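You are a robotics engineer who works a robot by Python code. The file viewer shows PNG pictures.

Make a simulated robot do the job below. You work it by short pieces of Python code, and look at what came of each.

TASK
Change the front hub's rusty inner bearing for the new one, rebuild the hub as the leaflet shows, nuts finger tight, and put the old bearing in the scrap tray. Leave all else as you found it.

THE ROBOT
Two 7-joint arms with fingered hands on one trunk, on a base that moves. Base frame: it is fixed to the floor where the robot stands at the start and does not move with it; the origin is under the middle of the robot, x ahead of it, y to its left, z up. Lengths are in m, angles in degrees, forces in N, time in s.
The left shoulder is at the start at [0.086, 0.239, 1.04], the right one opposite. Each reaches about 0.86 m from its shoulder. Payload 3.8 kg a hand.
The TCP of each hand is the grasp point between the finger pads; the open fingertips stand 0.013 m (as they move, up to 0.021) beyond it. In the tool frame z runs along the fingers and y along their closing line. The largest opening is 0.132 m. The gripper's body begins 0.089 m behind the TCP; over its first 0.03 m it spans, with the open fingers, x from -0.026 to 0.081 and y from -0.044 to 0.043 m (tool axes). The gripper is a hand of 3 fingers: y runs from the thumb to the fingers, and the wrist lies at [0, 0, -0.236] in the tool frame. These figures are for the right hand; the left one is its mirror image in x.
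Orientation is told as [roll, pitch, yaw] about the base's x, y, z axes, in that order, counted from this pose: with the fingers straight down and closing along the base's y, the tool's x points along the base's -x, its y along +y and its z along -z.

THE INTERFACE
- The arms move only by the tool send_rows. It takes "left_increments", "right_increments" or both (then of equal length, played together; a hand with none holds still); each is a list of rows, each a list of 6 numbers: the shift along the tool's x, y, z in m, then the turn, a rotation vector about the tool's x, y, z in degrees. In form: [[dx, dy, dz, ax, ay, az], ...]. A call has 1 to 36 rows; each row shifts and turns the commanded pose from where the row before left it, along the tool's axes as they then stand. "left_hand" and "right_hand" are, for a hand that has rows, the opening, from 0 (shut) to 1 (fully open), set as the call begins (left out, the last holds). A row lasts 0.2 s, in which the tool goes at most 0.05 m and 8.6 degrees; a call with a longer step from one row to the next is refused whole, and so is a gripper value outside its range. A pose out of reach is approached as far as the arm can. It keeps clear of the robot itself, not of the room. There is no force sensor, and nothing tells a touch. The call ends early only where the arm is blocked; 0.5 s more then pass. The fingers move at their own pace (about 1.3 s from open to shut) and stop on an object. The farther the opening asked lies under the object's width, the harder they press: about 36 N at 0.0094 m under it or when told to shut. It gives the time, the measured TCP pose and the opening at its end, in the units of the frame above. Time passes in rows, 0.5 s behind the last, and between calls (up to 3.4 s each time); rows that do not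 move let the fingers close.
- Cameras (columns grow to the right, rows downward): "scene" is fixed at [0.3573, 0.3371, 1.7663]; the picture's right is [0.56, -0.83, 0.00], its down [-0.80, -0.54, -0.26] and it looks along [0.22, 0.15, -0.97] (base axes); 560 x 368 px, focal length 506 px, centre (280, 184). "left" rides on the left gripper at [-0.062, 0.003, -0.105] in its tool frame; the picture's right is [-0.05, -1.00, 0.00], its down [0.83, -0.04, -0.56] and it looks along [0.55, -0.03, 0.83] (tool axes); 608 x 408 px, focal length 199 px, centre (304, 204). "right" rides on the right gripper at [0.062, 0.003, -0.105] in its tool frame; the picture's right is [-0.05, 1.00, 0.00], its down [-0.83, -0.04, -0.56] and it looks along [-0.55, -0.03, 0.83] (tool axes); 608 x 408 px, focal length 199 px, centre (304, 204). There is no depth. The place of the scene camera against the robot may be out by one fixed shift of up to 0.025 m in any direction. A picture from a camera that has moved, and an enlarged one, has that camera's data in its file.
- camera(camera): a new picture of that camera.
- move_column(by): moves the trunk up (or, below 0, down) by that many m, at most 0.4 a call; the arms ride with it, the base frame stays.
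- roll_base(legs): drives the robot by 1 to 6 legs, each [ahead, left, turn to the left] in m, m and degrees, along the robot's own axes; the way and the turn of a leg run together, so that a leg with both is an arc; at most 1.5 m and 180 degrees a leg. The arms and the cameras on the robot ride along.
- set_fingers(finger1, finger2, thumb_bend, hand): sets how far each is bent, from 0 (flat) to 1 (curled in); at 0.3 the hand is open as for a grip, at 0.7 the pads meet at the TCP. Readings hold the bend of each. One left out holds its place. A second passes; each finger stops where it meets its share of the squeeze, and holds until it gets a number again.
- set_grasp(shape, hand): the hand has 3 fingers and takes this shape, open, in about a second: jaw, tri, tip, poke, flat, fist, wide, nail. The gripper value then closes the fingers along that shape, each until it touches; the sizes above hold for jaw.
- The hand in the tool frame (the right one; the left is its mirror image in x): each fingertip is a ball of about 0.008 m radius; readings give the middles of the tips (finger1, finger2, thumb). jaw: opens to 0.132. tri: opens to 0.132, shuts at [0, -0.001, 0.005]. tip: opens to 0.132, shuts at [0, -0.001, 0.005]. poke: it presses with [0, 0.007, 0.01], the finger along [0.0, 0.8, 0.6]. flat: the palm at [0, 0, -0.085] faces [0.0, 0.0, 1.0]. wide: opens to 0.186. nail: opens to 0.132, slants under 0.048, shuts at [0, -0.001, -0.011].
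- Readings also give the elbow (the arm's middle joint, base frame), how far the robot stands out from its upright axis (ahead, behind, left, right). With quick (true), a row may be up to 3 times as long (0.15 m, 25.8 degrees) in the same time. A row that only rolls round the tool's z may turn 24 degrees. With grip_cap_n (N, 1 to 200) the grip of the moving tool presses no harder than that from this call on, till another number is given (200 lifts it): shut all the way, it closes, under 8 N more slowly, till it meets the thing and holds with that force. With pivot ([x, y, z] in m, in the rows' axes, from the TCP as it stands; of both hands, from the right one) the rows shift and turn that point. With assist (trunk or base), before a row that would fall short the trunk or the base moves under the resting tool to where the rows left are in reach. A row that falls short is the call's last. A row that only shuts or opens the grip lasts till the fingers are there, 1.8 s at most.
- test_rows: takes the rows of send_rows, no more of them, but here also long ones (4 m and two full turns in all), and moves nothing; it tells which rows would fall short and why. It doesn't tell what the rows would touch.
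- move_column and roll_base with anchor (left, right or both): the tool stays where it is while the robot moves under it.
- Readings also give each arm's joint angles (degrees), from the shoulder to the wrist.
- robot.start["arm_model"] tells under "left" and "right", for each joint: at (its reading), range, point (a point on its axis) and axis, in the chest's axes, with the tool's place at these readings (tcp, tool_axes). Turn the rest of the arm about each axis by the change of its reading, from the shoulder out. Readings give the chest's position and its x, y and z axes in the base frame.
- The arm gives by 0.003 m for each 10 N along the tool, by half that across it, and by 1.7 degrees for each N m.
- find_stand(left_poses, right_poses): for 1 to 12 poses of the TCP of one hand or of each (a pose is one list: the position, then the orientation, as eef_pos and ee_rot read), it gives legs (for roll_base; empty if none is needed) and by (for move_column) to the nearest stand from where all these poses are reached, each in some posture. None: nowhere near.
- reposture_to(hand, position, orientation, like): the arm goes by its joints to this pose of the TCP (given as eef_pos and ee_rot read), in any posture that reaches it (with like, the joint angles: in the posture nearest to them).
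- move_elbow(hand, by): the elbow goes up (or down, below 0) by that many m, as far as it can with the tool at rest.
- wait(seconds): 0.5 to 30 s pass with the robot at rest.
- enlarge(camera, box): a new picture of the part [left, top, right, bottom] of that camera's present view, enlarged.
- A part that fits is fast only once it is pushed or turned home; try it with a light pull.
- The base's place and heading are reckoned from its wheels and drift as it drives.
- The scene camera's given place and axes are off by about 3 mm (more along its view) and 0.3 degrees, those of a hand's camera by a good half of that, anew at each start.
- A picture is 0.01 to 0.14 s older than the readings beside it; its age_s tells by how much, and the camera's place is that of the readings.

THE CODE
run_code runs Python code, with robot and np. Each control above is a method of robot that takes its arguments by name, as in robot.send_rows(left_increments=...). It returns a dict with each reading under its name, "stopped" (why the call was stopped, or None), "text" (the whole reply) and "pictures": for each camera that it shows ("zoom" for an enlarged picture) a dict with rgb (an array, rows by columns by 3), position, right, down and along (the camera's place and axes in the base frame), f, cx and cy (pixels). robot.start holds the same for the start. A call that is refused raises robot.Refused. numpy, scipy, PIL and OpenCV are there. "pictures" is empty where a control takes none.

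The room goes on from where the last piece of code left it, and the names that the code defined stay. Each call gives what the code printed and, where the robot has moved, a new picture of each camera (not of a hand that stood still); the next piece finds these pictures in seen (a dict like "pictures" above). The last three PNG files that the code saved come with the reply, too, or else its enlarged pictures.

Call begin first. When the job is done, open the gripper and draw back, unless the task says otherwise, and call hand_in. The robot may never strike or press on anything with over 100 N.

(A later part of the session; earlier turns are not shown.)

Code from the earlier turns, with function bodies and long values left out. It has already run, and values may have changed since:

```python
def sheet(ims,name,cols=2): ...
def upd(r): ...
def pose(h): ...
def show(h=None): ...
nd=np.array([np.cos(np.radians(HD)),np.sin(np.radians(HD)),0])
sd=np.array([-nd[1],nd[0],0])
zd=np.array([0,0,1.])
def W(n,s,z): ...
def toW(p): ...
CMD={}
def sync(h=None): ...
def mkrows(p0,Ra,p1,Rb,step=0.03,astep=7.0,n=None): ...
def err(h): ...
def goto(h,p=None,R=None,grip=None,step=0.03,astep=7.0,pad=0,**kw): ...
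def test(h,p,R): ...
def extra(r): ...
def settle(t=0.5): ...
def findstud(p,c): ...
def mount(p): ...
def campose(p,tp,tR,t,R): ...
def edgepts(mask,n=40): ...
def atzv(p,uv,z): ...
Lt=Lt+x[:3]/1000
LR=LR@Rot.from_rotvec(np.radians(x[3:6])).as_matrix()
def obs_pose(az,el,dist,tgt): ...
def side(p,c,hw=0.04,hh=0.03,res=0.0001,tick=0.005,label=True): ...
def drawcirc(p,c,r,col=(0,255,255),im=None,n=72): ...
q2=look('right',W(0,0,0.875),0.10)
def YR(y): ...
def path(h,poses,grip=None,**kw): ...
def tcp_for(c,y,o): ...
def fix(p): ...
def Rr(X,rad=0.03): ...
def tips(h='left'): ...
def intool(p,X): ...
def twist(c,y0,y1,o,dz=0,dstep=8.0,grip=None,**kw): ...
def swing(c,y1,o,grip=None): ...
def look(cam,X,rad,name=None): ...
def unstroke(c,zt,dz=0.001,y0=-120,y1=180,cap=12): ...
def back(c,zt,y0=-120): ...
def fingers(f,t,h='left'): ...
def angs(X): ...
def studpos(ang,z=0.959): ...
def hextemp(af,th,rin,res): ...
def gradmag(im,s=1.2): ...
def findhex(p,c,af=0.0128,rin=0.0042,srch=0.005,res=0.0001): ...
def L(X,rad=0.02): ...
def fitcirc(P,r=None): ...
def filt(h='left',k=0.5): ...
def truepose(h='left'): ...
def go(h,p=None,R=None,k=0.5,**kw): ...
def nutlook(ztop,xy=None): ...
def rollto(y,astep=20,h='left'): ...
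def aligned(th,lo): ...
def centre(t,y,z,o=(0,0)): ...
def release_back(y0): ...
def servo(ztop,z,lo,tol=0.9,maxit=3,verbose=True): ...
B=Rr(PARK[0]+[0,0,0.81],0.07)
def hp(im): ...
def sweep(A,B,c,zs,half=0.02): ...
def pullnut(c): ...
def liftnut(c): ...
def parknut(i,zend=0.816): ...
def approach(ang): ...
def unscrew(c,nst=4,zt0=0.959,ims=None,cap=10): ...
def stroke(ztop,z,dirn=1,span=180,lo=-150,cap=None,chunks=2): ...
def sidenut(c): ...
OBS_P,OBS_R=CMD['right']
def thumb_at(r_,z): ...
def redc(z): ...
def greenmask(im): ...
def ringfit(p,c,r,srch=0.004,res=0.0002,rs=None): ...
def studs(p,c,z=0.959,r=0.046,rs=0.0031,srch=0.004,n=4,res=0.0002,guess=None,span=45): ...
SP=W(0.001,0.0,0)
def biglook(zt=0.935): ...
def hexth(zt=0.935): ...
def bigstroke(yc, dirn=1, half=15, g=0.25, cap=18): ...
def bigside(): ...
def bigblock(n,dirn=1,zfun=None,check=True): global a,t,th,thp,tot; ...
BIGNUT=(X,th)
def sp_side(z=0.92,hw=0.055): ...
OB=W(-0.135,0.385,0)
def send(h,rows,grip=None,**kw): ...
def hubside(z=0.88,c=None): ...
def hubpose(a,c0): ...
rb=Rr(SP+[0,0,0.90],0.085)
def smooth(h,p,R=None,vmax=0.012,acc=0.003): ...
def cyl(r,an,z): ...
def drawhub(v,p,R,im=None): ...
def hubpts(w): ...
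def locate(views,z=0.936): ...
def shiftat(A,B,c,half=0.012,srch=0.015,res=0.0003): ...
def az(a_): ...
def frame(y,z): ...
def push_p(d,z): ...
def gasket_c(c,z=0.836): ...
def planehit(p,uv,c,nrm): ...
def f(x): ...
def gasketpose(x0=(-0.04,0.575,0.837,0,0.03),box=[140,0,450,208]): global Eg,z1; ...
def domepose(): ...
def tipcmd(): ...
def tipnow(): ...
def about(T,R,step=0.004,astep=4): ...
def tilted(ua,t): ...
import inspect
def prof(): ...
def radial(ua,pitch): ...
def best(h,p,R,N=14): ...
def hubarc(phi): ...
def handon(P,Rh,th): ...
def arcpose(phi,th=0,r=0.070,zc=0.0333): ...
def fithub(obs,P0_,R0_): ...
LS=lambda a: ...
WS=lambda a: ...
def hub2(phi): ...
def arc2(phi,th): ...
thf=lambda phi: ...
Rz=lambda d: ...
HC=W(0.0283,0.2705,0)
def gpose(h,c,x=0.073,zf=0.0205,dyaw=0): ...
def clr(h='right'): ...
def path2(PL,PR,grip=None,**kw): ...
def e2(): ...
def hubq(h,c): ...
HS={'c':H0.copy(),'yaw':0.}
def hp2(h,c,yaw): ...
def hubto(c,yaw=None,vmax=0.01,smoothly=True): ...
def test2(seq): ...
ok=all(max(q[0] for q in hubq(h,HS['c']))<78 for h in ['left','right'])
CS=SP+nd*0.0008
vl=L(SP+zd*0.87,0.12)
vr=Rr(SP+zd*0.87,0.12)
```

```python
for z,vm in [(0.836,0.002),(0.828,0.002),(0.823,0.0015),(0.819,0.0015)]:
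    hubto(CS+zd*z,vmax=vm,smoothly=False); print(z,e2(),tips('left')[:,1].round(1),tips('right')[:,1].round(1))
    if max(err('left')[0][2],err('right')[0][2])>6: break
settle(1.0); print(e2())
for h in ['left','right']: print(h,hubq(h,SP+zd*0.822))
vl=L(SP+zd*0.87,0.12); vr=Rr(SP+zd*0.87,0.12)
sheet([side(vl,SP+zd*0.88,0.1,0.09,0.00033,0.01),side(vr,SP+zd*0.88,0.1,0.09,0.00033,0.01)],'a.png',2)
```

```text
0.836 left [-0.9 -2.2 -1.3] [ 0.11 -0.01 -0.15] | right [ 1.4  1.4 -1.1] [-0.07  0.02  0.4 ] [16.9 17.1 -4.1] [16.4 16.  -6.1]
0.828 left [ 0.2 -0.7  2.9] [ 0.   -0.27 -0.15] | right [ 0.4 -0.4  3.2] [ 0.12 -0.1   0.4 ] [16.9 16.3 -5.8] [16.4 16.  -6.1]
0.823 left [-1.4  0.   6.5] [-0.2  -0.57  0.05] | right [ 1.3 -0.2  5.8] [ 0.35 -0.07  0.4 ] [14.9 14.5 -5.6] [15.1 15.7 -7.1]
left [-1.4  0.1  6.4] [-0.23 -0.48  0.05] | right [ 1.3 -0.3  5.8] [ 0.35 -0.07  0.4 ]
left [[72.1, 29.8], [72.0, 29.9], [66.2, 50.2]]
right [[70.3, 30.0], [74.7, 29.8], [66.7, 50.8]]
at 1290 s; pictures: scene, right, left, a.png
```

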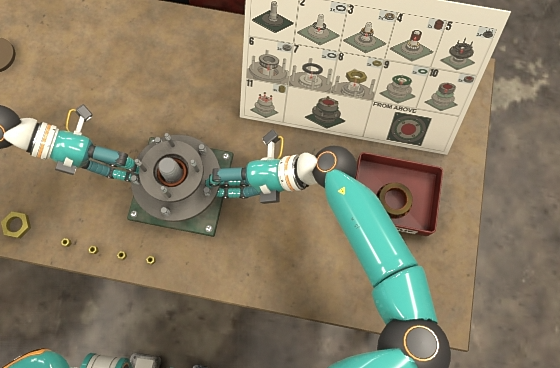

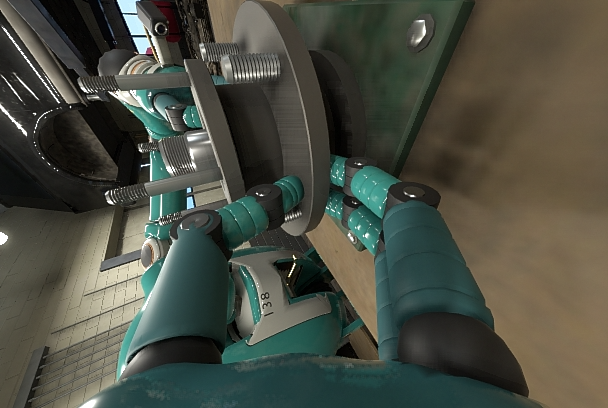

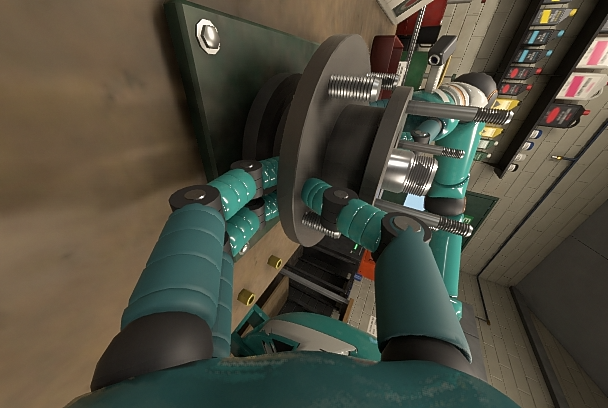

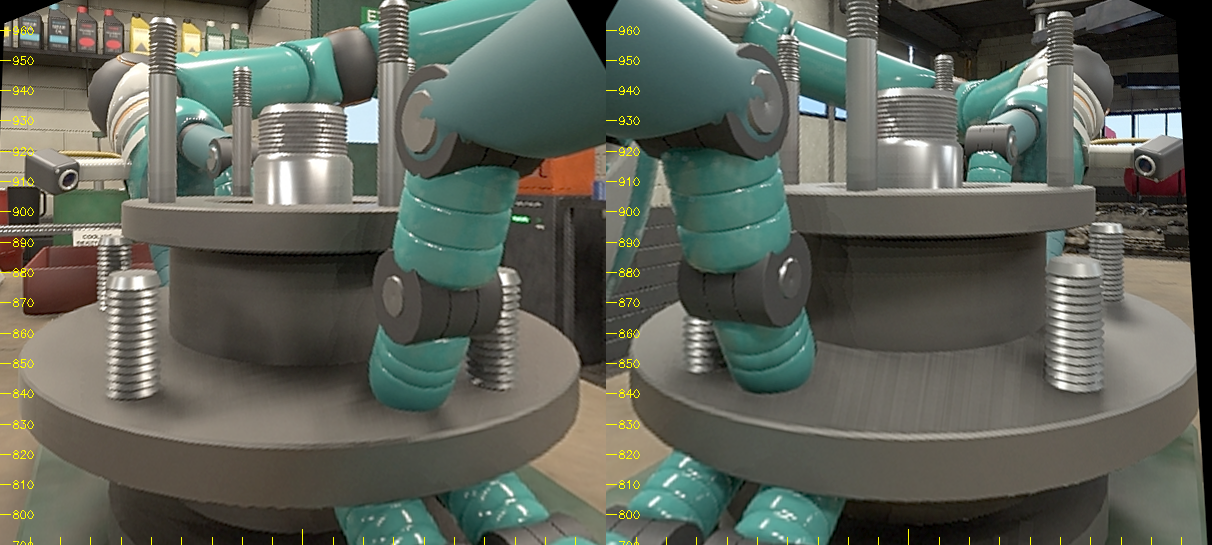

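```python
hubto(CS+zd*0.818,-10,vmax=0.0015,smoothly=False); print(e2(),tips('left')[:,1].round(1),tips('right')[:,1].round(1))
hubto(CS+zd*0.815,-16,vmax=0.0015,smoothly=False); print(e2(),tips('left')[:,1].round(1),tips('right')[:,1].round(1))
hubto(CS+zd*0.815,-10,vmax=0.0015,smoothly=False); settle(0.5); print(e2(),tips('left')[:,1].round(1),tips('right')[:,1].round(1))
for h in ['left','right']: print(h,hubq(h,SP+zd*0.822))
vl=L(SP+zd*0.91,0.07); vr=Rr(SP+zd*0.91,0.07)
sheet([side(vl,SP+zd*0.915,0.065,0.035,0.0002,0.005),side(vr,SP+zd*0.915,0.065,0.035,0.0002,0.005)],'a.png',2)
```

```text
left [-0.7 -0.2 10.8] [-0.34 -0.74 -0.05] | right [ 1.6 -0.7 10. ] [ 0.54 -0.19  0.4 ] [14.1 13.4 -7.5] [13.5 14.  -8.1]
left [-2.4 -1.2 12.3] [-0.76 -0.59 -0.05] | right [ 0.8 -0.4 13.1] [ 0.78 -0.33  0.  ] [14.1 11.9 -8.2] [12.9 12.3 -8.6]
left [-1.   0.6 13.1] [-0.51 -0.59 -0.25] | right [-2.3 -1.6 12.5] [0.74 0.06 0.3 ] [14.1 13.8 -8.2] [12.9 12.3 -8.6]
left [[71.9, 29.1], [71.9, 29.2], [66.0, 51.6]]
right [[69.7, 29.5], [74.9, 30.1], [65.9, 50.9]]
at 1294 s; pictures: scene, a.png
```

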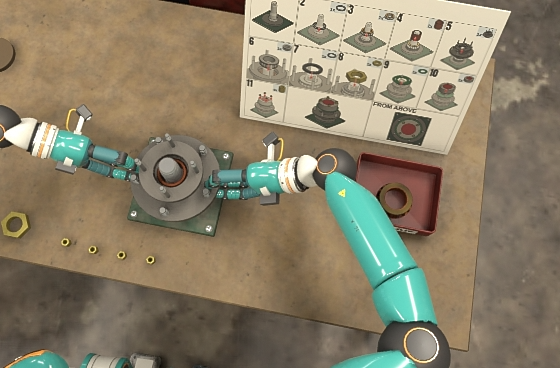

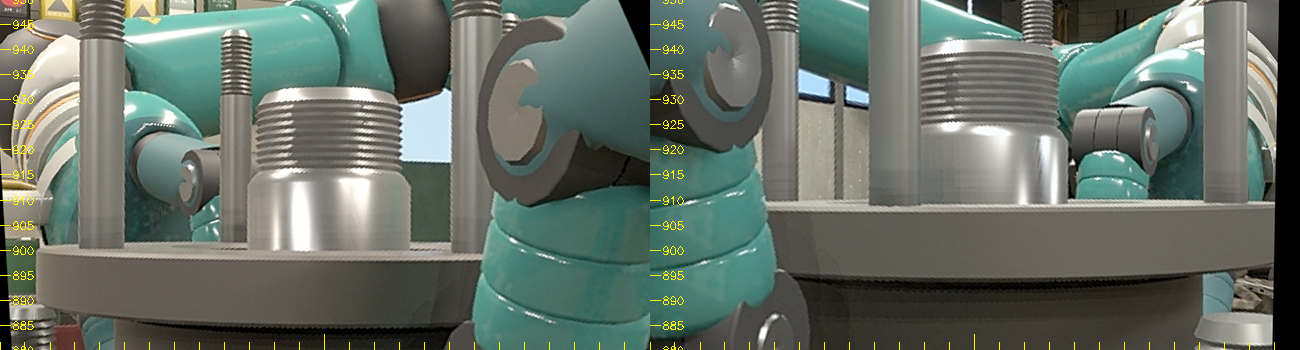

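```python
hubto(CS+zd*0.818,-10,vmax=0.0015,smoothly=False)
path2([CMD['left']]*4,[CMD['right']]*4,grip=0.12); settle(0.7); print(e2())
for h in ['left','right']: print(h,hubq(h,SP+zd*0.822),tips(h)[:,1].round(1))
vl=look('left',SP+zd*0.91,0.07); vr=Rr(SP+zd*0.91,0.07)
sheet([side(campose(vl,*pose('left'),Lt,LR),SP+zd*0.915,0.065,0.035,0.0002,0.005),side(vr,SP+zd*0.915,0.065,0.035,0.0002,0.005)],'a.png',2)
```

```text
left [0.1 0.5 8.4] [ 0.07 -0.68  0.05] | right [ 0.6 -1.6  9. ] [ 0.62 -0.13  0.3 ]
left [[72.7, 26.1], [72.0, 25.3], [63.9, 51.5]] [ 15.8  16.1 -10.3]
right [[71.0, 26.1], [75.5, 27.6], [66.0, 52.4]] [ 15.4  14.  -10.9]
at 1298 s; pictures: scene, right, left, a.png
```

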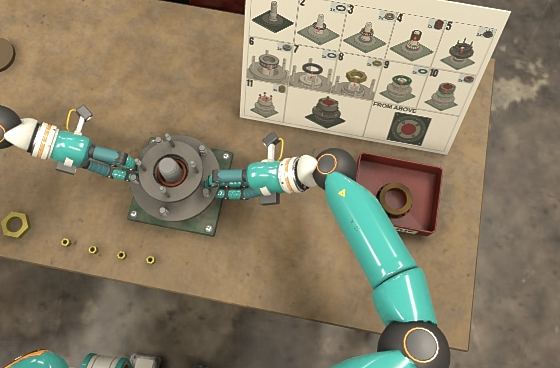

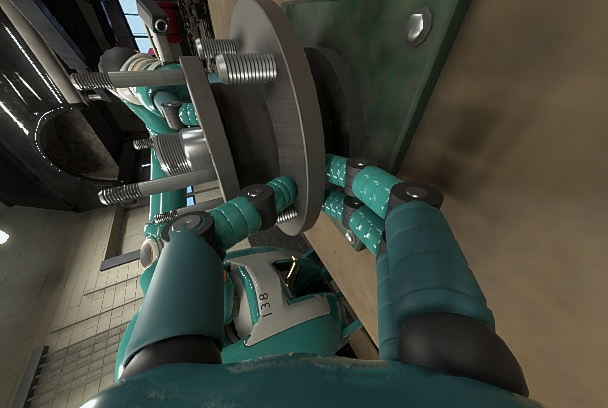

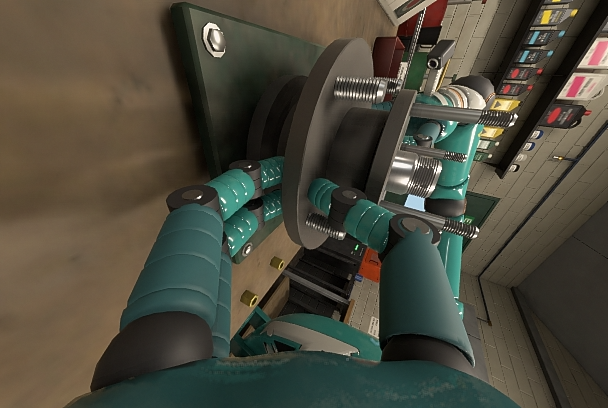

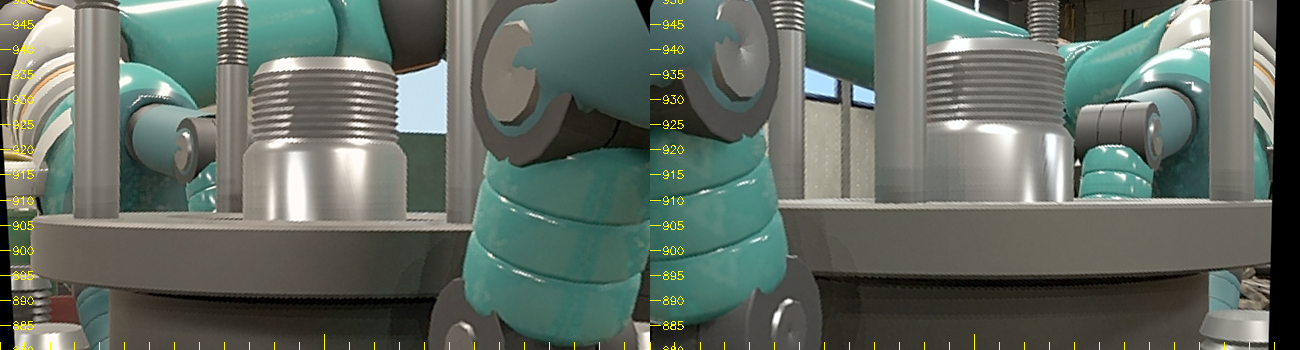

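```python
hubto(CS+zd*0.8255,-10,vmax=0.002,smoothly=False); print(e2())
for h in ['left','right']: print(h,hubq(h,SP+zd*0.822),tips(h)[:,1].round(1))
pl,Rl_=CMD['left']; pr,Rr_=CMD['right']
path2([(pl+sd*0.005*k,Rl_) for k in range(1,9)],[(pr-sd*0.005*k,Rr_) for k in range(1,9)]); print(e2())
filt('left'); filt('right')
pl,Rl_=CMD['left']; pr,Rr_=CMD['right']
path2([(pl+(sd*0.01+zd*0.015)*k,Rl_) for k in range(1,4)],[(pr+(-sd*0.01+zd*0.015)*k,Rr_) for k in range(1,4)]); filt('left'); filt('right'); settle()
vl=L(SP+zd*0.89,0.09); vr=Rr(SP+zd*0.89,0.09); print(toW(vl['position']),toW(vr['position']))
sheet([side(vl,SP+zd*0.885,0.09,0.085,0.00028,0.005),side(vr,SP+zd*0.885,0.09,0.085,0.00028,0.005)],'a.png',2)
```

```text
left [-0.1 -1.2  3.8] [ 0.23 -0.28 -0.05] | right [-1.6  0.6  3.6] [ 0.21 -0.04  0.3 ]
left [[70.3, 27.4], [71.6, 27.1], [64.1, 52.6]] [16.7 17.5 -8. ]
right [[69.0, 28.4], [73.2, 28.6], [65.1, 53.3]] [15.6 15.3 -8.9]
left [-1.5 -1.6  1.2] [ 0.41 -0.21 -0.15] | right [0.8 0.  0.6] [ 0.07 -0.01  0.3 ]
[0.0638 0.2302 0.9555] [ 0.0785 -0.2224  0.9535]
at 1303 s; pictures: scene, right, left, a.png
```

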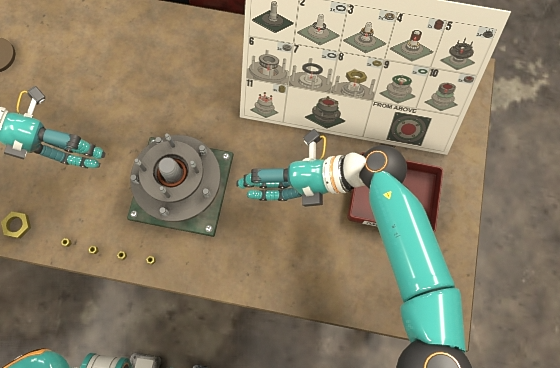

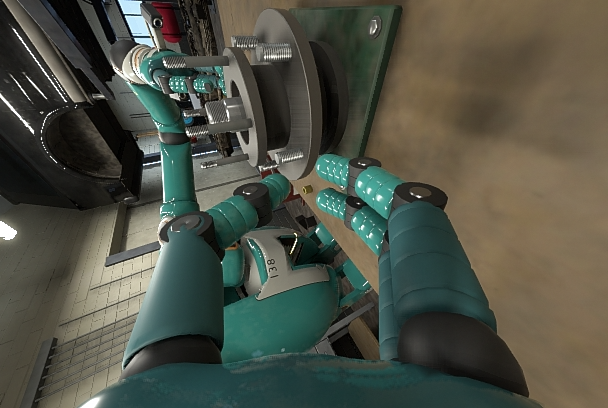

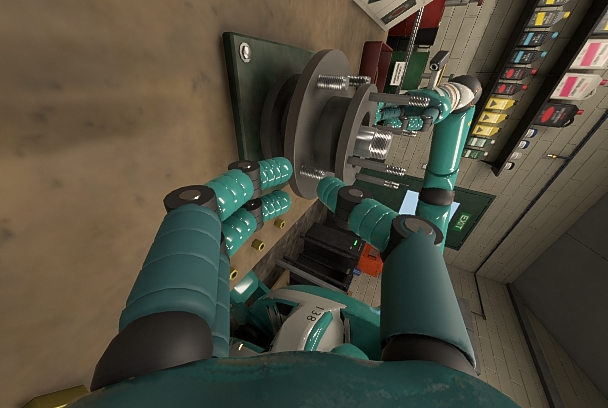

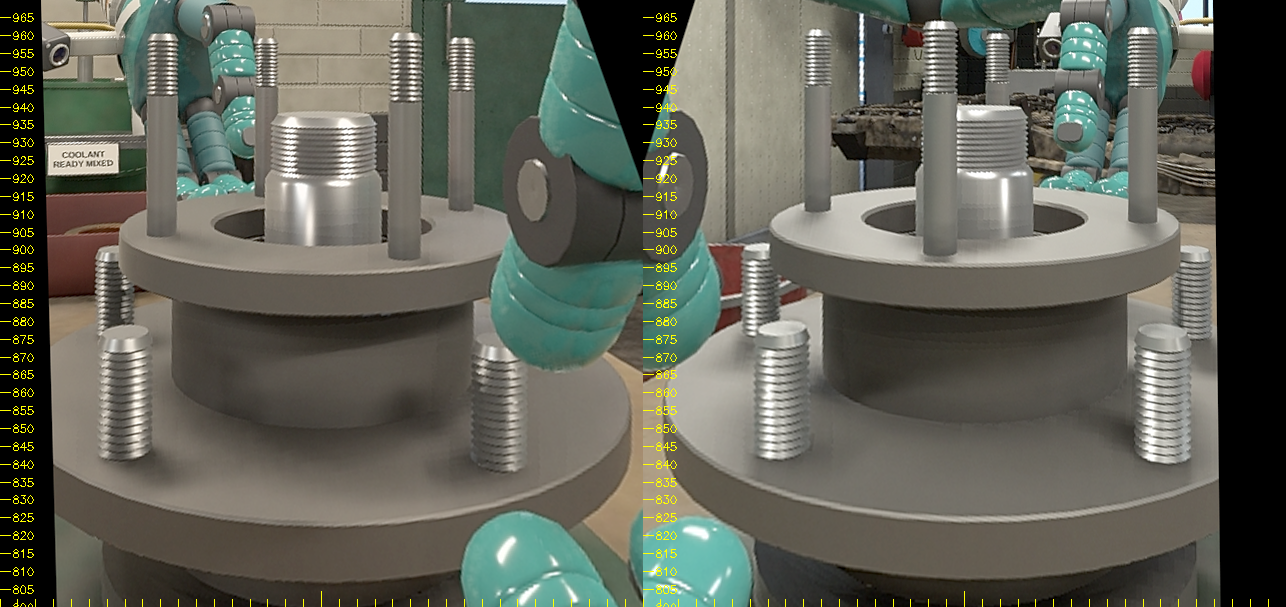

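```python
import os,glob
print(os.getcwd(), sorted(glob.glob('*.png')))
for k,v_ in list(globals().items()):
    if isinstance(v_,dict) and 'rgb' in v_: print(k,toW(v_['position']),v_.get('cam'),round(v_['f']))
    elif isinstance(v_,np.ndarray) and v_.ndim==3 and v_.dtype==np.uint8: print(k,v_.shape)
    elif isinstance(v_,list) and len(v_) and ((isinstance(v_[0],np.ndarray) and v_[0].ndim==3) or (isinstance(v_[0],dict) and 'rgb' in v_[0])): print(k,'list',len(v_))
```

```text
/workdir/runs/start0 ['a.png', 'b.png', 'c.png', 'l.png', 'p1.png', 'prof.png', 's.png']
v [0.1368 0.0984 0.883 ] right 429
ims list 2
S [-0.2304 -0.2377  1.7663] None 506
a list 2
CAL list 11
a2 [0.0058 0.0592 1.0344] left 368
q2 [-0.082  -0.2846  1.0176] right 642
b (525, 500, 3)
b0 (485, 667, 3)
ims2 list 3
a1 [0.0618 0.0122 1.0371] left 405
b1 (485, 667, 3)
a3 [-0.089  -0.0128  1.0667] left 1184
b3 (400, 600, 3)
A [-0.1539  0.0807  0.9633] left 493
B [-0.0812 -0.2843  1.0175] right 875
im2 (279, 279, 3)
b2 (400, 640, 3)
VS list 3
s_ [-0.2305 -0.2376  1.7663] scene 1194
GASK_HELD [-0.0173  0.0597  1.0796] left 349
HV list 2
rb [-0.0764 -0.2824  1.012 ] right 741
HUB_HELD [ 0.062  -0.0047  1.1288] left 308
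s1 [-0.2305 -0.2376  1.7663] scene 1488
V1 [0.0428 0.1532 1.1434] left 474
V2 [0.0029 0.2515 1.1443] left 546
V3 [0.0238 0.0628 1.144 ] left 510
V4 [-0.0771 -0.2824  1.0121] right 827
VV list 4
PRE [0.0056 0.2238 1.1538] left 267
PRER [-0.0771 -0.2824  1.012 ] right 639
POST [0.0063 0.2235 1.1524] left 267
POSTR [-0.0751 -0.2828  1.0132] right 638
full [-0.003   0.5019  0.9179] None 199
z1 [-0.0954  0.5479  0.9542] left 366
z2 [-0.0032  0.5024  0.9182] left 805
z_ [-0.003   0.5019  0.9179] left 805
p1 [-0.1603  0.6154  1.0811] None 199
p2 [-0.1014  0.6816  1.0813] None 199
p3 [-0.0377  0.6237  1.0823] None 199
w [-0.0777 -0.2857  1.014 ] right 1088
w2 [-0.1747 -0.4519  0.9546] right 407
vl [0.0638 0.2302 0.9555] left 523
vr [ 0.0785 -0.2224  0.9535] right 493
at 1303 s; pictures: none, as the robot has not moved
```

```python
go('left',W(-0.03,0.22,1.0),YR(0),grip=0.6)
go('right',W(-0.04,-0.17,0.96))
r=upd(robot.move_column(by=0.08)); sync(); print(extra(r),r['chest position'])
print(test('right',OBS_P,OBS_R))
go('right',OBS_P+zd*0.03,OBS_R,grip=1.0); go('right',OBS_P,OBS_R); go('right',OBS_P,OBS_R); settle(); show()
now=Rr(SP+zd*0.91,0.07)
sheet([side(x,SP+zd*0.915,0.075,0.055,0.00025,0.005) for x in [q2,B,rb,now]],'a.png',2)
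```

```text
[] [-0.0201, 0.5052, 1.176]
every row is in reach
right fingertips at the last pose, as now bent (base frame): [[0.487, 0.462, 0.976], [0.484, 0.479, 0.994], [0.518, 0.474, 0.986]]
left [0.3651, 0.8366, 1.0792] [-0.4, 0.1, 22.9] w 0.0786 j [94.3, 55.0, -57.6, 94.6, -82.0, 104.8, -28.1] el [0.1248, 0.9946, 1.2324]
right [0.5004, 0.4698, 0.9876] [-0.2, -46.4, 98.1] w 0.1313 j [60.2, 88.1, -57.1, 106.5, -48.7, 49.1, 29.8] el [0.3385, 0.0717, 1.2036]
at 1314 s; pictures: scene, right, left, a.png
```

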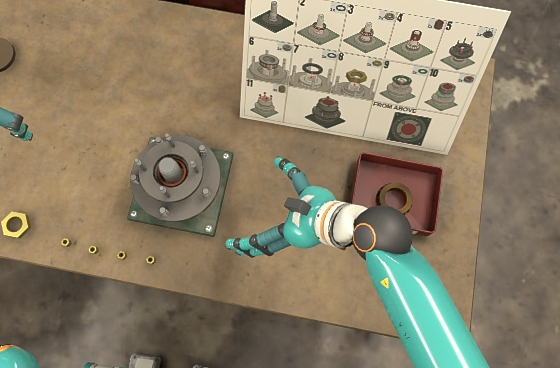

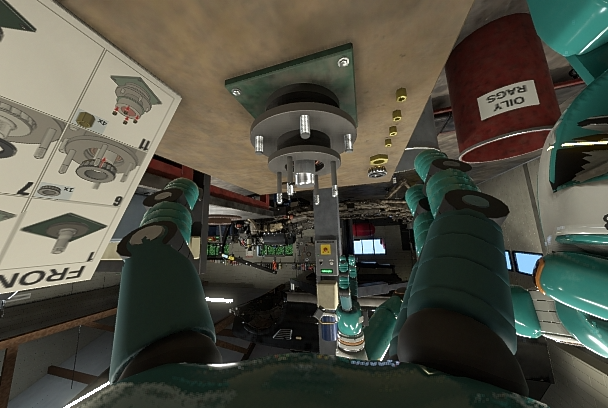

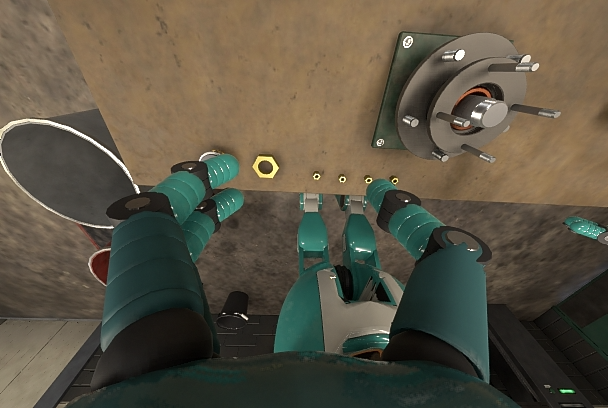

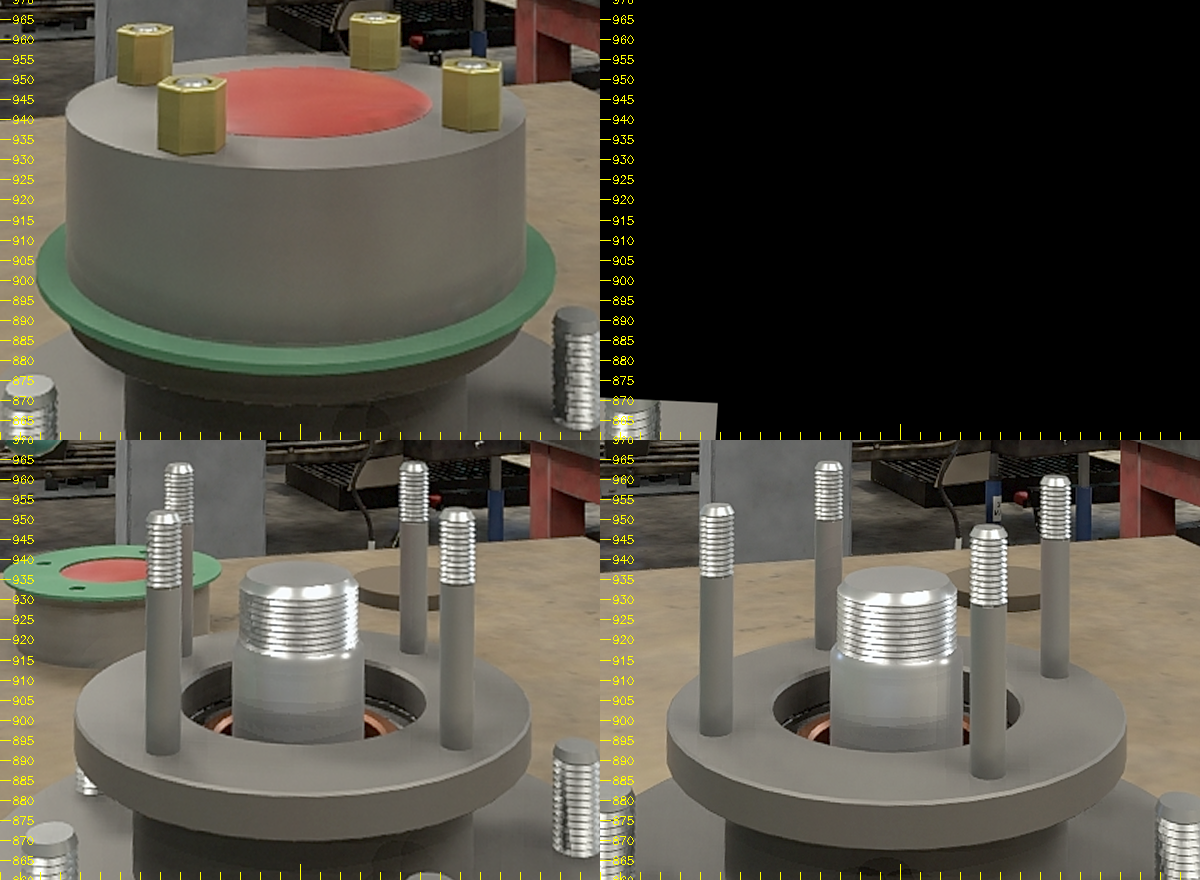

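```python
go('left',SP+zd*1.0,YR(45),grip=0.6); settle()
v=L(SP+zd*0.95,0.07); c,an,sc=studs(v,SP); print(toW(c),an,sc); STUD=an
Y,s2,_=ringfit(v,SP+zd*0.936,0.013); print(toW(Y),s2)
OBc=np.array(OB); print(OBc,toW(OBc) if len(OBc)==3 else None)
OB3=W(-0.135,0.385,0)
go('left',OB3+zd*1.0,YR(90),step=0.04); go('left',OB3+zd*0.86,YR(90)); settle()
v=L(OB3+zd*0.82,0.04)
w1=ringfit(v,OB3+zd*0.822,0.026,rs=[0.026,0.017],srch=0.006); w2=ringfit(v,OB3+zd*0.817,0.0295,srch=0.006)
print(toW(w1[0]),w1[1],toW(w2[0]),w2[1])
sheet([v['rgb'],w1[2],w2[2]],'a.png',3)
```

```text
[0.0006 0.0002 0.959 ] 8.75 0.7278868556022644
[0.0003 0.0001 0.936 ] 2.529067277908325
[0.205  0.9483 0.    ] [-0.135  0.385  0.   ]
[-0.1359  0.3861  0.822 ] 2.9397177696228027 [-0.136  0.386  0.817] 3.1167187690734863
at 1323 s; pictures: scene, left, a.png
```

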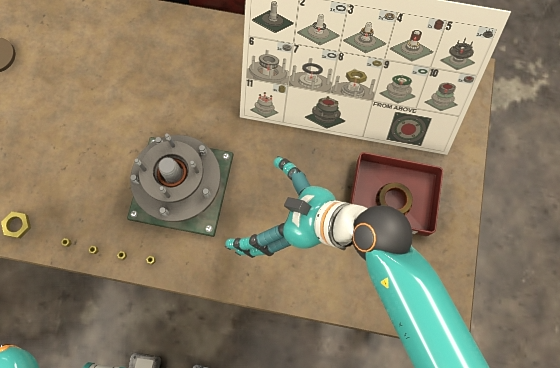

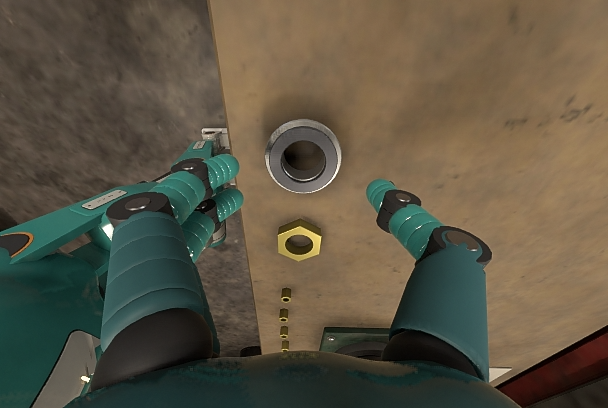

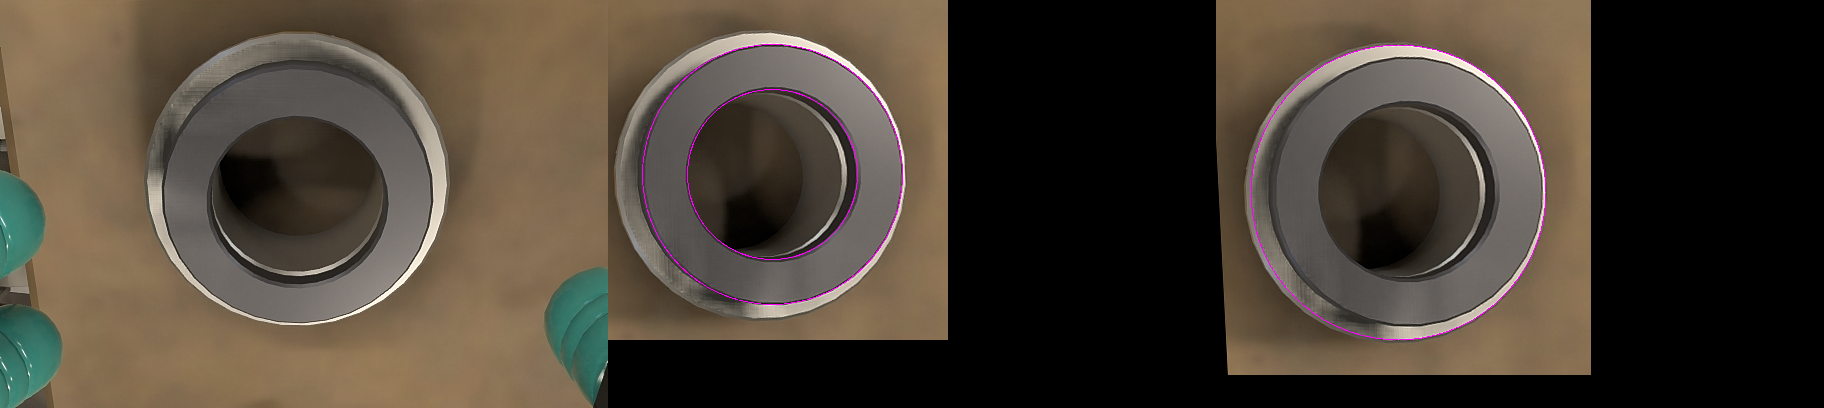

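```python
OB3=W(-0.136,0.386,0)
go('left',OB3+zd*0.83,YR(90),grip=0.55,step=0.012); go('left',OB3+zd*0.8215,YR(90),step=0.004); print(err('left'))
go('left',grip=0.32,pad=3,grip_cap_n=20); print(tips(),err('left'))
go('left',OB3+zd*0.845,YR(90),step=0.004); settle(); print(tips(),err('left'))
T=truepose()[0]; v=L(T,0.04)
for dz in [-0.002,0.0,0.002]:
    w1=ringfit(v,T+zd*dz,0.026,rs=[0.026,0.017],srch=0.006); print(((toW(w1[0])-toW(T))*1000).round(1),round(w1[1],2))
sheet([v['rgb'],side(Rr(T,0.06),T,0.06,0.04,0.00025,0.005)],'a.png',2)
```

```text
(array([-0.4386,  0.715 ,  0.45  ]), array([ 0.0461,  0.0193, -0.05  ]))
[[-12.   33.5   4.5]
 [ 12.1  33.6   5.3]
 [  0.3 -33.8   3.9]] (array([-0.1693,  0.3075,  0.025 ]), array([-0.0231, -0.0096, -0.025 ]))
[[-12.   33.5   4.5]
 [ 12.1  33.6   5.3]
 [  0.3 -33.8   3.9]] (array([-0.0886,  0.215 ,  0.25  ]), array([-0.0194,  0.0459,  0.25  ]))
[-0.9 -2.5 -2. ] 2.27
[-0.9 -0.9  0. ] 2.76
[-0.9 -0.3  2. ] 2.43
at 1328 s; pictures: scene, left, a.png
```

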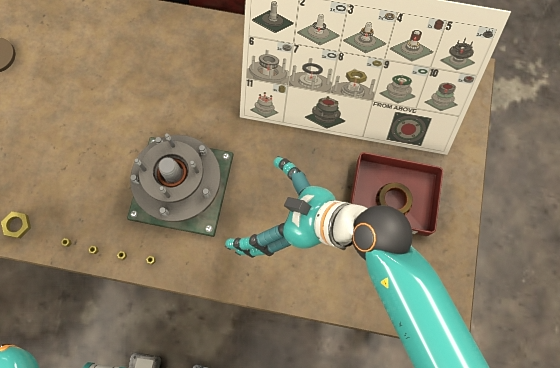

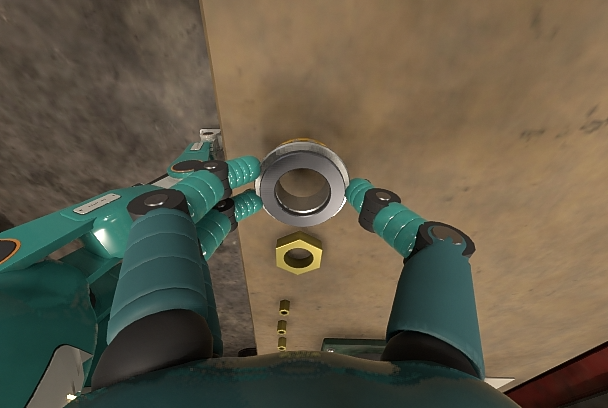

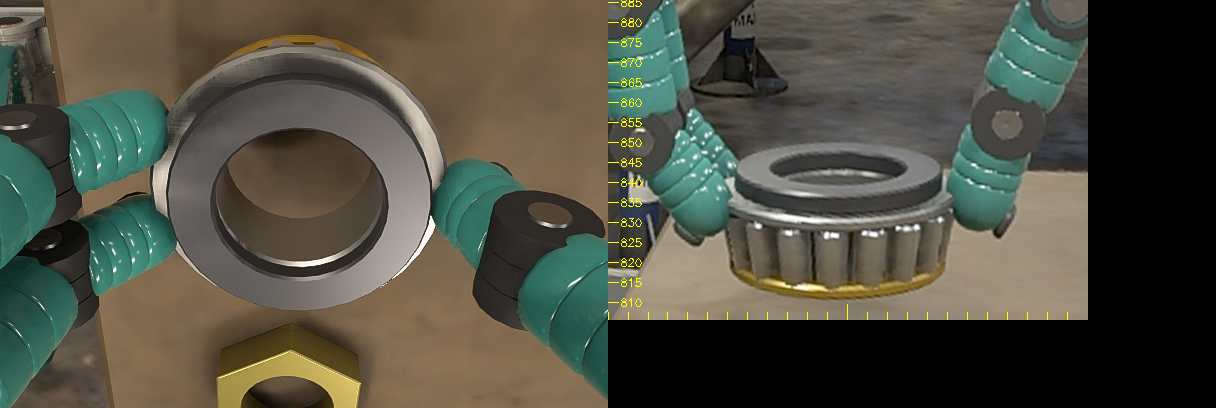

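```python
o_tool=YR(90).T@(-0.0009*nd-0.0006*sd)
YB=STUD+45
def at(z,y=None,c=None,o=None):
    y=YB if y is None else y; c=SP if c is None else c; o=o_tool if o is None else o
    return c+zd*z-YR(y)@o,YR(y)
smooth('left',OB3+zd*1.0,YR(90),vmax=0.02); smooth('left',*at(1.0),vmax=0.02); filt('left')
go('left',*at(0.97),step=0.008); go('left',*at(0.968)); settle(); print(tips(),err('left'))
T=truepose()[0]; v=L(T,0.04)
w1=ringfit(v,T,0.026,rs=[0.026,0.017],srch=0.006); print(toW(w1[0]),round(w1[1],2))
sheet([v['rgb'],side(Rr(SP+zd*0.95,0.06),SP+zd*0.95,0.06,0.04,0.0002,0.005)],'a.png',2)
```

```text
[[-12.   33.5   4.5]
 [ 11.6  32.8   5.4]
 [  0.3 -33.8   3.9]] (array([-0.3201,  0.2441, -0.15  ]), array([ 0.1575,  0.0134, -0.0249]))
[0.0009 0.0007 0.9676] 2.18
at 1340 s; pictures: scene, left, a.png
```

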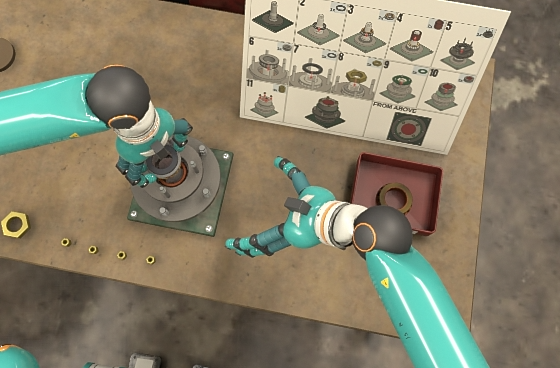

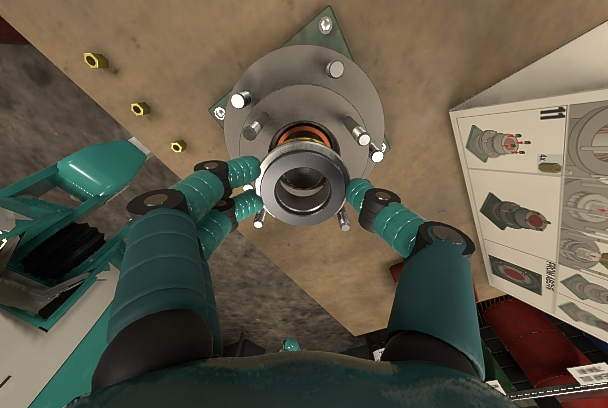

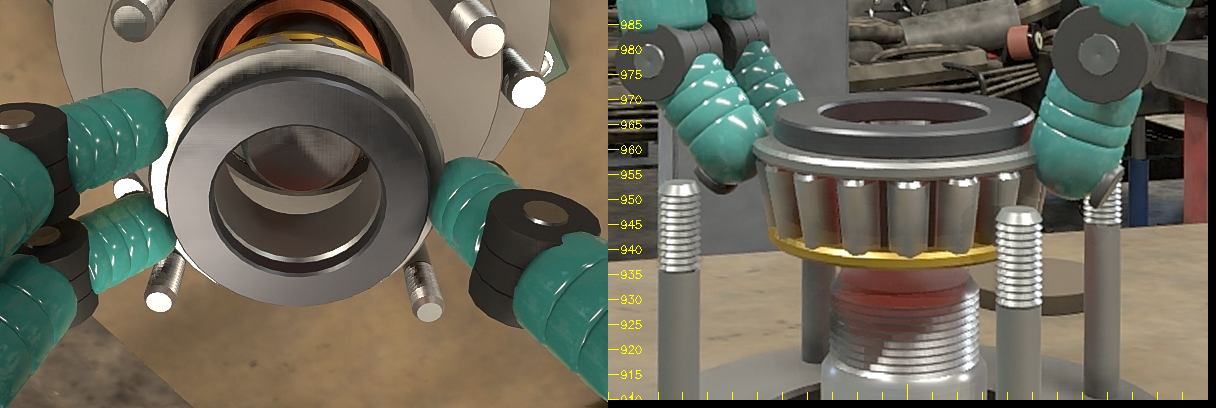

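```python
for z,st in [(0.955,0.003),(0.942,0.003),(0.932,0.002),(0.924,0.002),(0.920,0.001)]:
    goto('left',*at(z),step=st); e=err('left'); print(z,e[0].round(1),e[1].round(2),tips()[:,1].round(1))
    if e[0][2]>2.8: break
    filt('left')
T=truepose()[0]
sheet([L(T,0.04)['rgb'],side(Rr(SP+zd*0.92,0.06),SP+zd*0.92,0.06,0.04,0.0002,0.005)],'a.png',2)
```

```text
0.955 [ 2.4 -0.3  0.9] [ 0.34  0.12 -0.05] [ 33.5  32.8 -33.8]
0.942 [-0.8 -0.7 -0. ] [-0.14 -0.17 -0.35] [ 33.5  32.8 -33.8]
0.932 [ 1.3 -1.2  1.9] [-0.31 -0.03  0.35] [ 33.5  32.8 -33.8]
0.924 [-0.2 -0.4  0.8] [-0.03  0.32  0.05] [ 33.5  32.8 -33.8]
0.92 [-0.5 -0.6  2.1] [-0.03  0.32  0.05] [ 33.5  32.8 -33.8]
at 1347 s; pictures: scene, left, a.png
```

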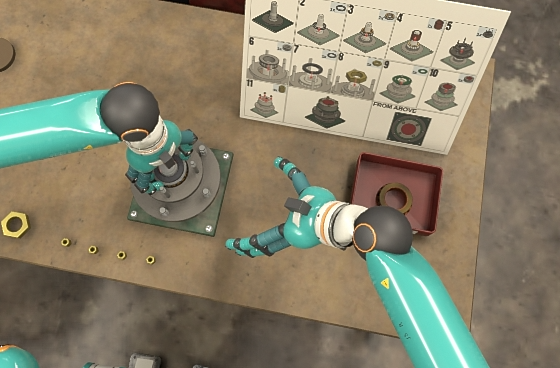

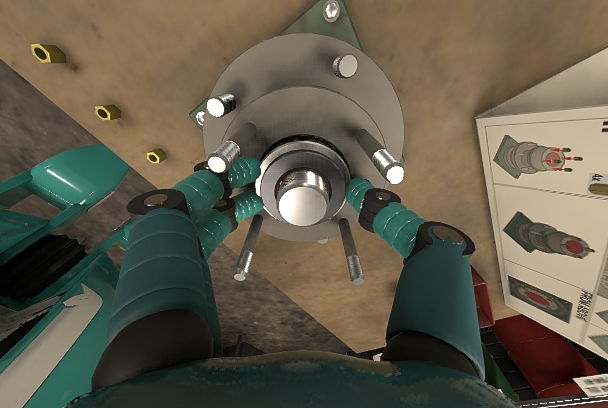

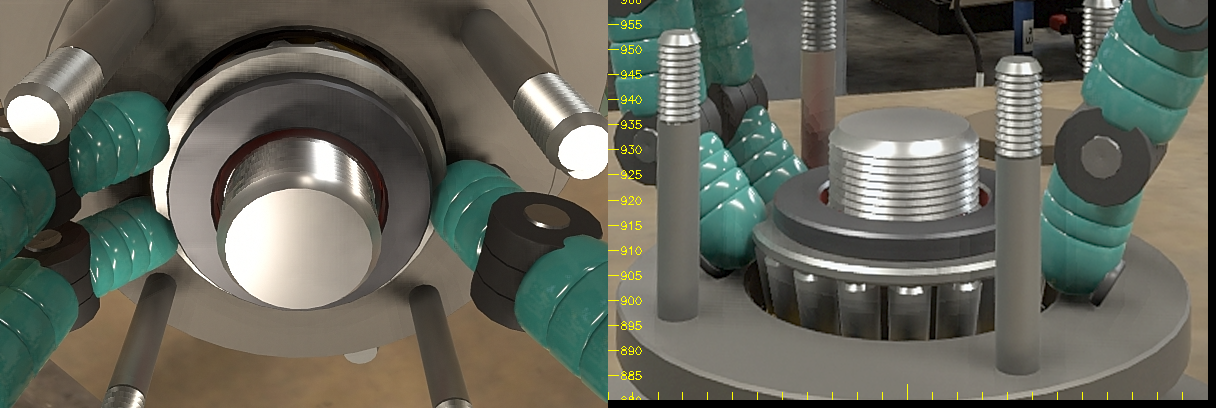

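```python
go('left',grip=0.44,pad=2); go('left',*at(0.995),step=0.012)
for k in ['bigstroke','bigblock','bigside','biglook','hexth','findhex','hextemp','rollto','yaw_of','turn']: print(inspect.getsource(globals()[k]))
print(toW(BIGNUT))
sheet([L(SP+zd*0.92,0.05)['rgb'],side(Rr(SP+zd*0.92,0.06),SP+zd*0.92,0.06,0.04,0.0002,0.005)],'a.png',2)
```

```text
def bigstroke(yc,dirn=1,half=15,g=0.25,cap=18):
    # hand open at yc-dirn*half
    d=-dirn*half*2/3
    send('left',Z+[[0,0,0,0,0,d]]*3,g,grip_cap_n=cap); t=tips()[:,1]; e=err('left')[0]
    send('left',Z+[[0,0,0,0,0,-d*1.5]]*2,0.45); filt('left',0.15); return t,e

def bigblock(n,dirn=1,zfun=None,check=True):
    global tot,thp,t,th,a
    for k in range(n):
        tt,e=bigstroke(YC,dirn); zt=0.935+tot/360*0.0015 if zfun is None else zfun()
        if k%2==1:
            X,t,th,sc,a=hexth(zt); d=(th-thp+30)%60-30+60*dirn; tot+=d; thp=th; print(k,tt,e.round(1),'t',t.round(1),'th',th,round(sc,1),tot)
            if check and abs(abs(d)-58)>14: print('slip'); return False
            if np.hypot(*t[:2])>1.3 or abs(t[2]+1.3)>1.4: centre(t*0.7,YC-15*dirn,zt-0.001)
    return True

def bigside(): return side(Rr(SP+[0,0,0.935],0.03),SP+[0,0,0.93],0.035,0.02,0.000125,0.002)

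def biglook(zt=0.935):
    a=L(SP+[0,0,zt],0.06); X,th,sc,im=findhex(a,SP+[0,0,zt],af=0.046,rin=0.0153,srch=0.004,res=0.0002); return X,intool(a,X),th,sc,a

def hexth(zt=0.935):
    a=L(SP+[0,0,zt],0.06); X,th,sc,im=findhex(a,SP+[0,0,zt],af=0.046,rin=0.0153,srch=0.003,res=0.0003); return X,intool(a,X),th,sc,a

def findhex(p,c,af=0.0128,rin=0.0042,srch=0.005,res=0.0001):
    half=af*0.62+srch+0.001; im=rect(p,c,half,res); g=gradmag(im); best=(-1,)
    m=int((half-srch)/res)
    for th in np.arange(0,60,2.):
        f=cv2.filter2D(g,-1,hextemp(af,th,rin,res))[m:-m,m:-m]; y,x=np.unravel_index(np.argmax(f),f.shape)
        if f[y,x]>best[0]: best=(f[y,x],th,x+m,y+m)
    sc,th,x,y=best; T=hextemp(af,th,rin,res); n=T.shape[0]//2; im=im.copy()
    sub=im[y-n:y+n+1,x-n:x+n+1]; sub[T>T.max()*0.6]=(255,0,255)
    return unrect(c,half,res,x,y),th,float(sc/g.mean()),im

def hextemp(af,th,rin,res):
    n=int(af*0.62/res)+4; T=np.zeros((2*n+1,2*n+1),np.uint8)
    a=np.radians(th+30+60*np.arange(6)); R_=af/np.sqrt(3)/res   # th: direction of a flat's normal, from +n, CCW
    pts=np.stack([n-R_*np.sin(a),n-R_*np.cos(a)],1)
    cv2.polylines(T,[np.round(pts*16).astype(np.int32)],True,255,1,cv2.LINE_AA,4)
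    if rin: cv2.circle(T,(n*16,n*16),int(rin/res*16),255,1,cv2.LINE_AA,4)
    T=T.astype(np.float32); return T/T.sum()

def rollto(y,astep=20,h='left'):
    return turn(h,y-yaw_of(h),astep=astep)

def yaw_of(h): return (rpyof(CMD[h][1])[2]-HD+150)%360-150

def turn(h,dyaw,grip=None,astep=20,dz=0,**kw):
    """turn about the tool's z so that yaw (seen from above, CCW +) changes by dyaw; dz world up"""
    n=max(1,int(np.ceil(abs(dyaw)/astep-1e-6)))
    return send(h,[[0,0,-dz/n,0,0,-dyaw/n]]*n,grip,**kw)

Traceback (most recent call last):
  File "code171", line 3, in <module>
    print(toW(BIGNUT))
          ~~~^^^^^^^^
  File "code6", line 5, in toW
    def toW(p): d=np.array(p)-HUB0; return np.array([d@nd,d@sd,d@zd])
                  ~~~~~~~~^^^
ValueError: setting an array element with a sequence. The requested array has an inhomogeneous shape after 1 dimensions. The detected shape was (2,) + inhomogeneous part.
at 1350 s; pictures: scene, left
```

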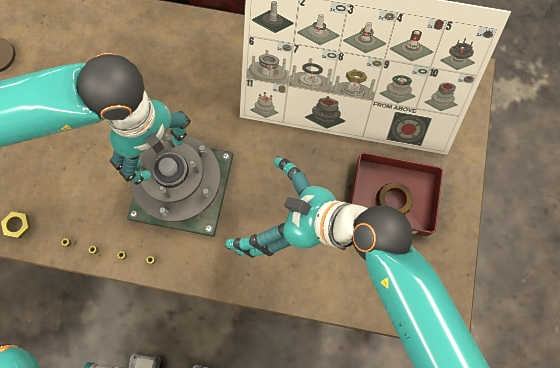

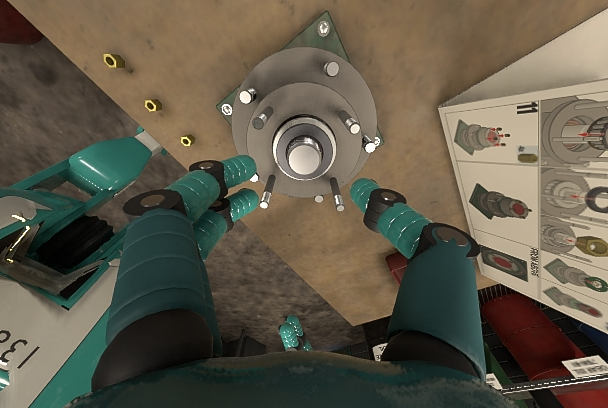

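```python
a0_=side(Rr(SP+zd*0.92,0.06),SP+zd*0.92,0.06,0.04,0.0002,0.005)
print(BIGNUT)
BN=W(-0.136,0.289,0)
go('left',BN+zd*0.99,YR(90),grip=0.5,step=0.04); go('left',BN+zd*0.85,YR(90)); settle()
v=L(BN+zd*0.813,0.04); X,th,sc,im=findhex(v,BN+zd*0.813,af=0.046,rin=0.0153,srch=0.006,res=0.0002); print(toW(X),th,sc)
sheet([a0_,im],'a.png',2)
```

```text
(array([0.241 , 0.8598, 0.813 ]), np.float64(0.0))
[-0.1346  0.2894  0.813 ] 0.0 3.5838475227355957
at 1354 s; pictures: scene, left, a.png
```

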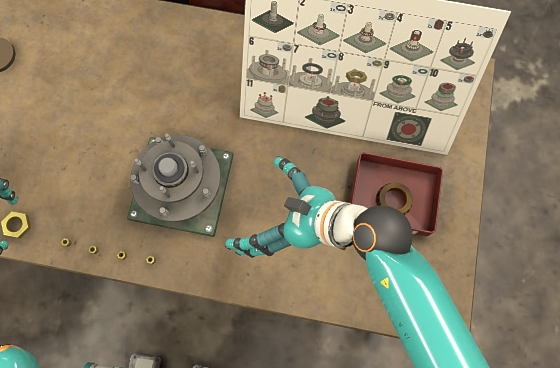

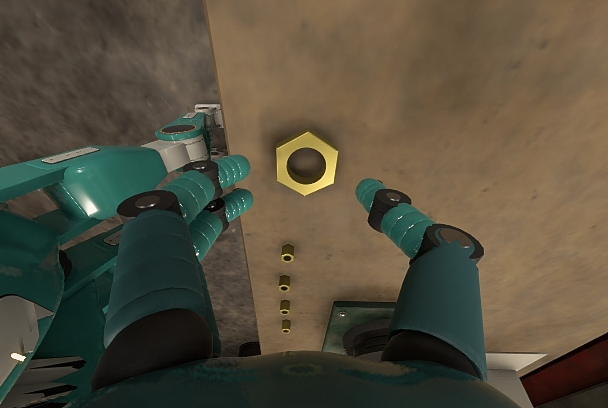

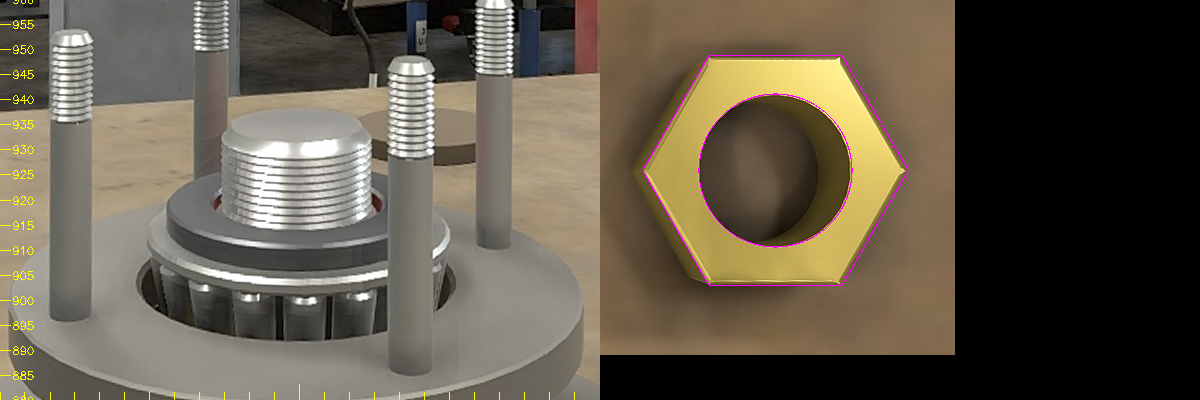

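```python
BN=W(-0.135,0.2892,0)
go('left',BN+zd*0.825,YR(90),grip=0.45,step=0.012); goto('left',BN+zd*0.8155,YR(90),step=0.003); print(err('left')); filt('left')
go('left',grip=0.25,pad=3,grip_cap_n=18); print(tips(),err('left'))
go('left',BN+zd*0.84,YR(90),step=0.005); settle(); print(tips(),err('left'))
T=truepose()[0]; v=L(T,0.04)
for dz in [-0.004,-0.002,0.0]:
    X,th,sc,im=findhex(v,T+zd*dz,af=0.046,rin=0.0153,srch=0.004,res=0.0002); print(intool(v,X).round(1),th,round(sc,2))
sheet([v['rgb'],side(Rr(T,0.06),T,0.06,0.04,0.00025,0.005)],'a.png',2)
```

```text
(array([ 0.5446,  1.5458, -0.6   ]), array([ 0.1696, -0.1458,  0.0998]))
[[-11.6  28.6   4.9]
 [ 12.4  28.3   4.6]
 [  0.5 -29.1   3.3]] (array([ 0.1362,  0.3365, -0.25  ]), array([ 0.0424, -0.0364,  0.025 ]))
[[-11.6  28.6   4.9]
 [ 12.4  28.3   4.6]
 [  0.5 -29.1   3.3]] (array([ 0.3223, -0.8271,  1.65  ]), array([-0.0387,  0.0923,  0.0499]))
[ 1. -0.  4.] 0.0 3.41
[ 0.2 -0.   2. ] 0.0 3.09
[-1.4  0.4 -0. ] 54.0 2.08
at 1360 s; pictures: scene, left, a.png
```

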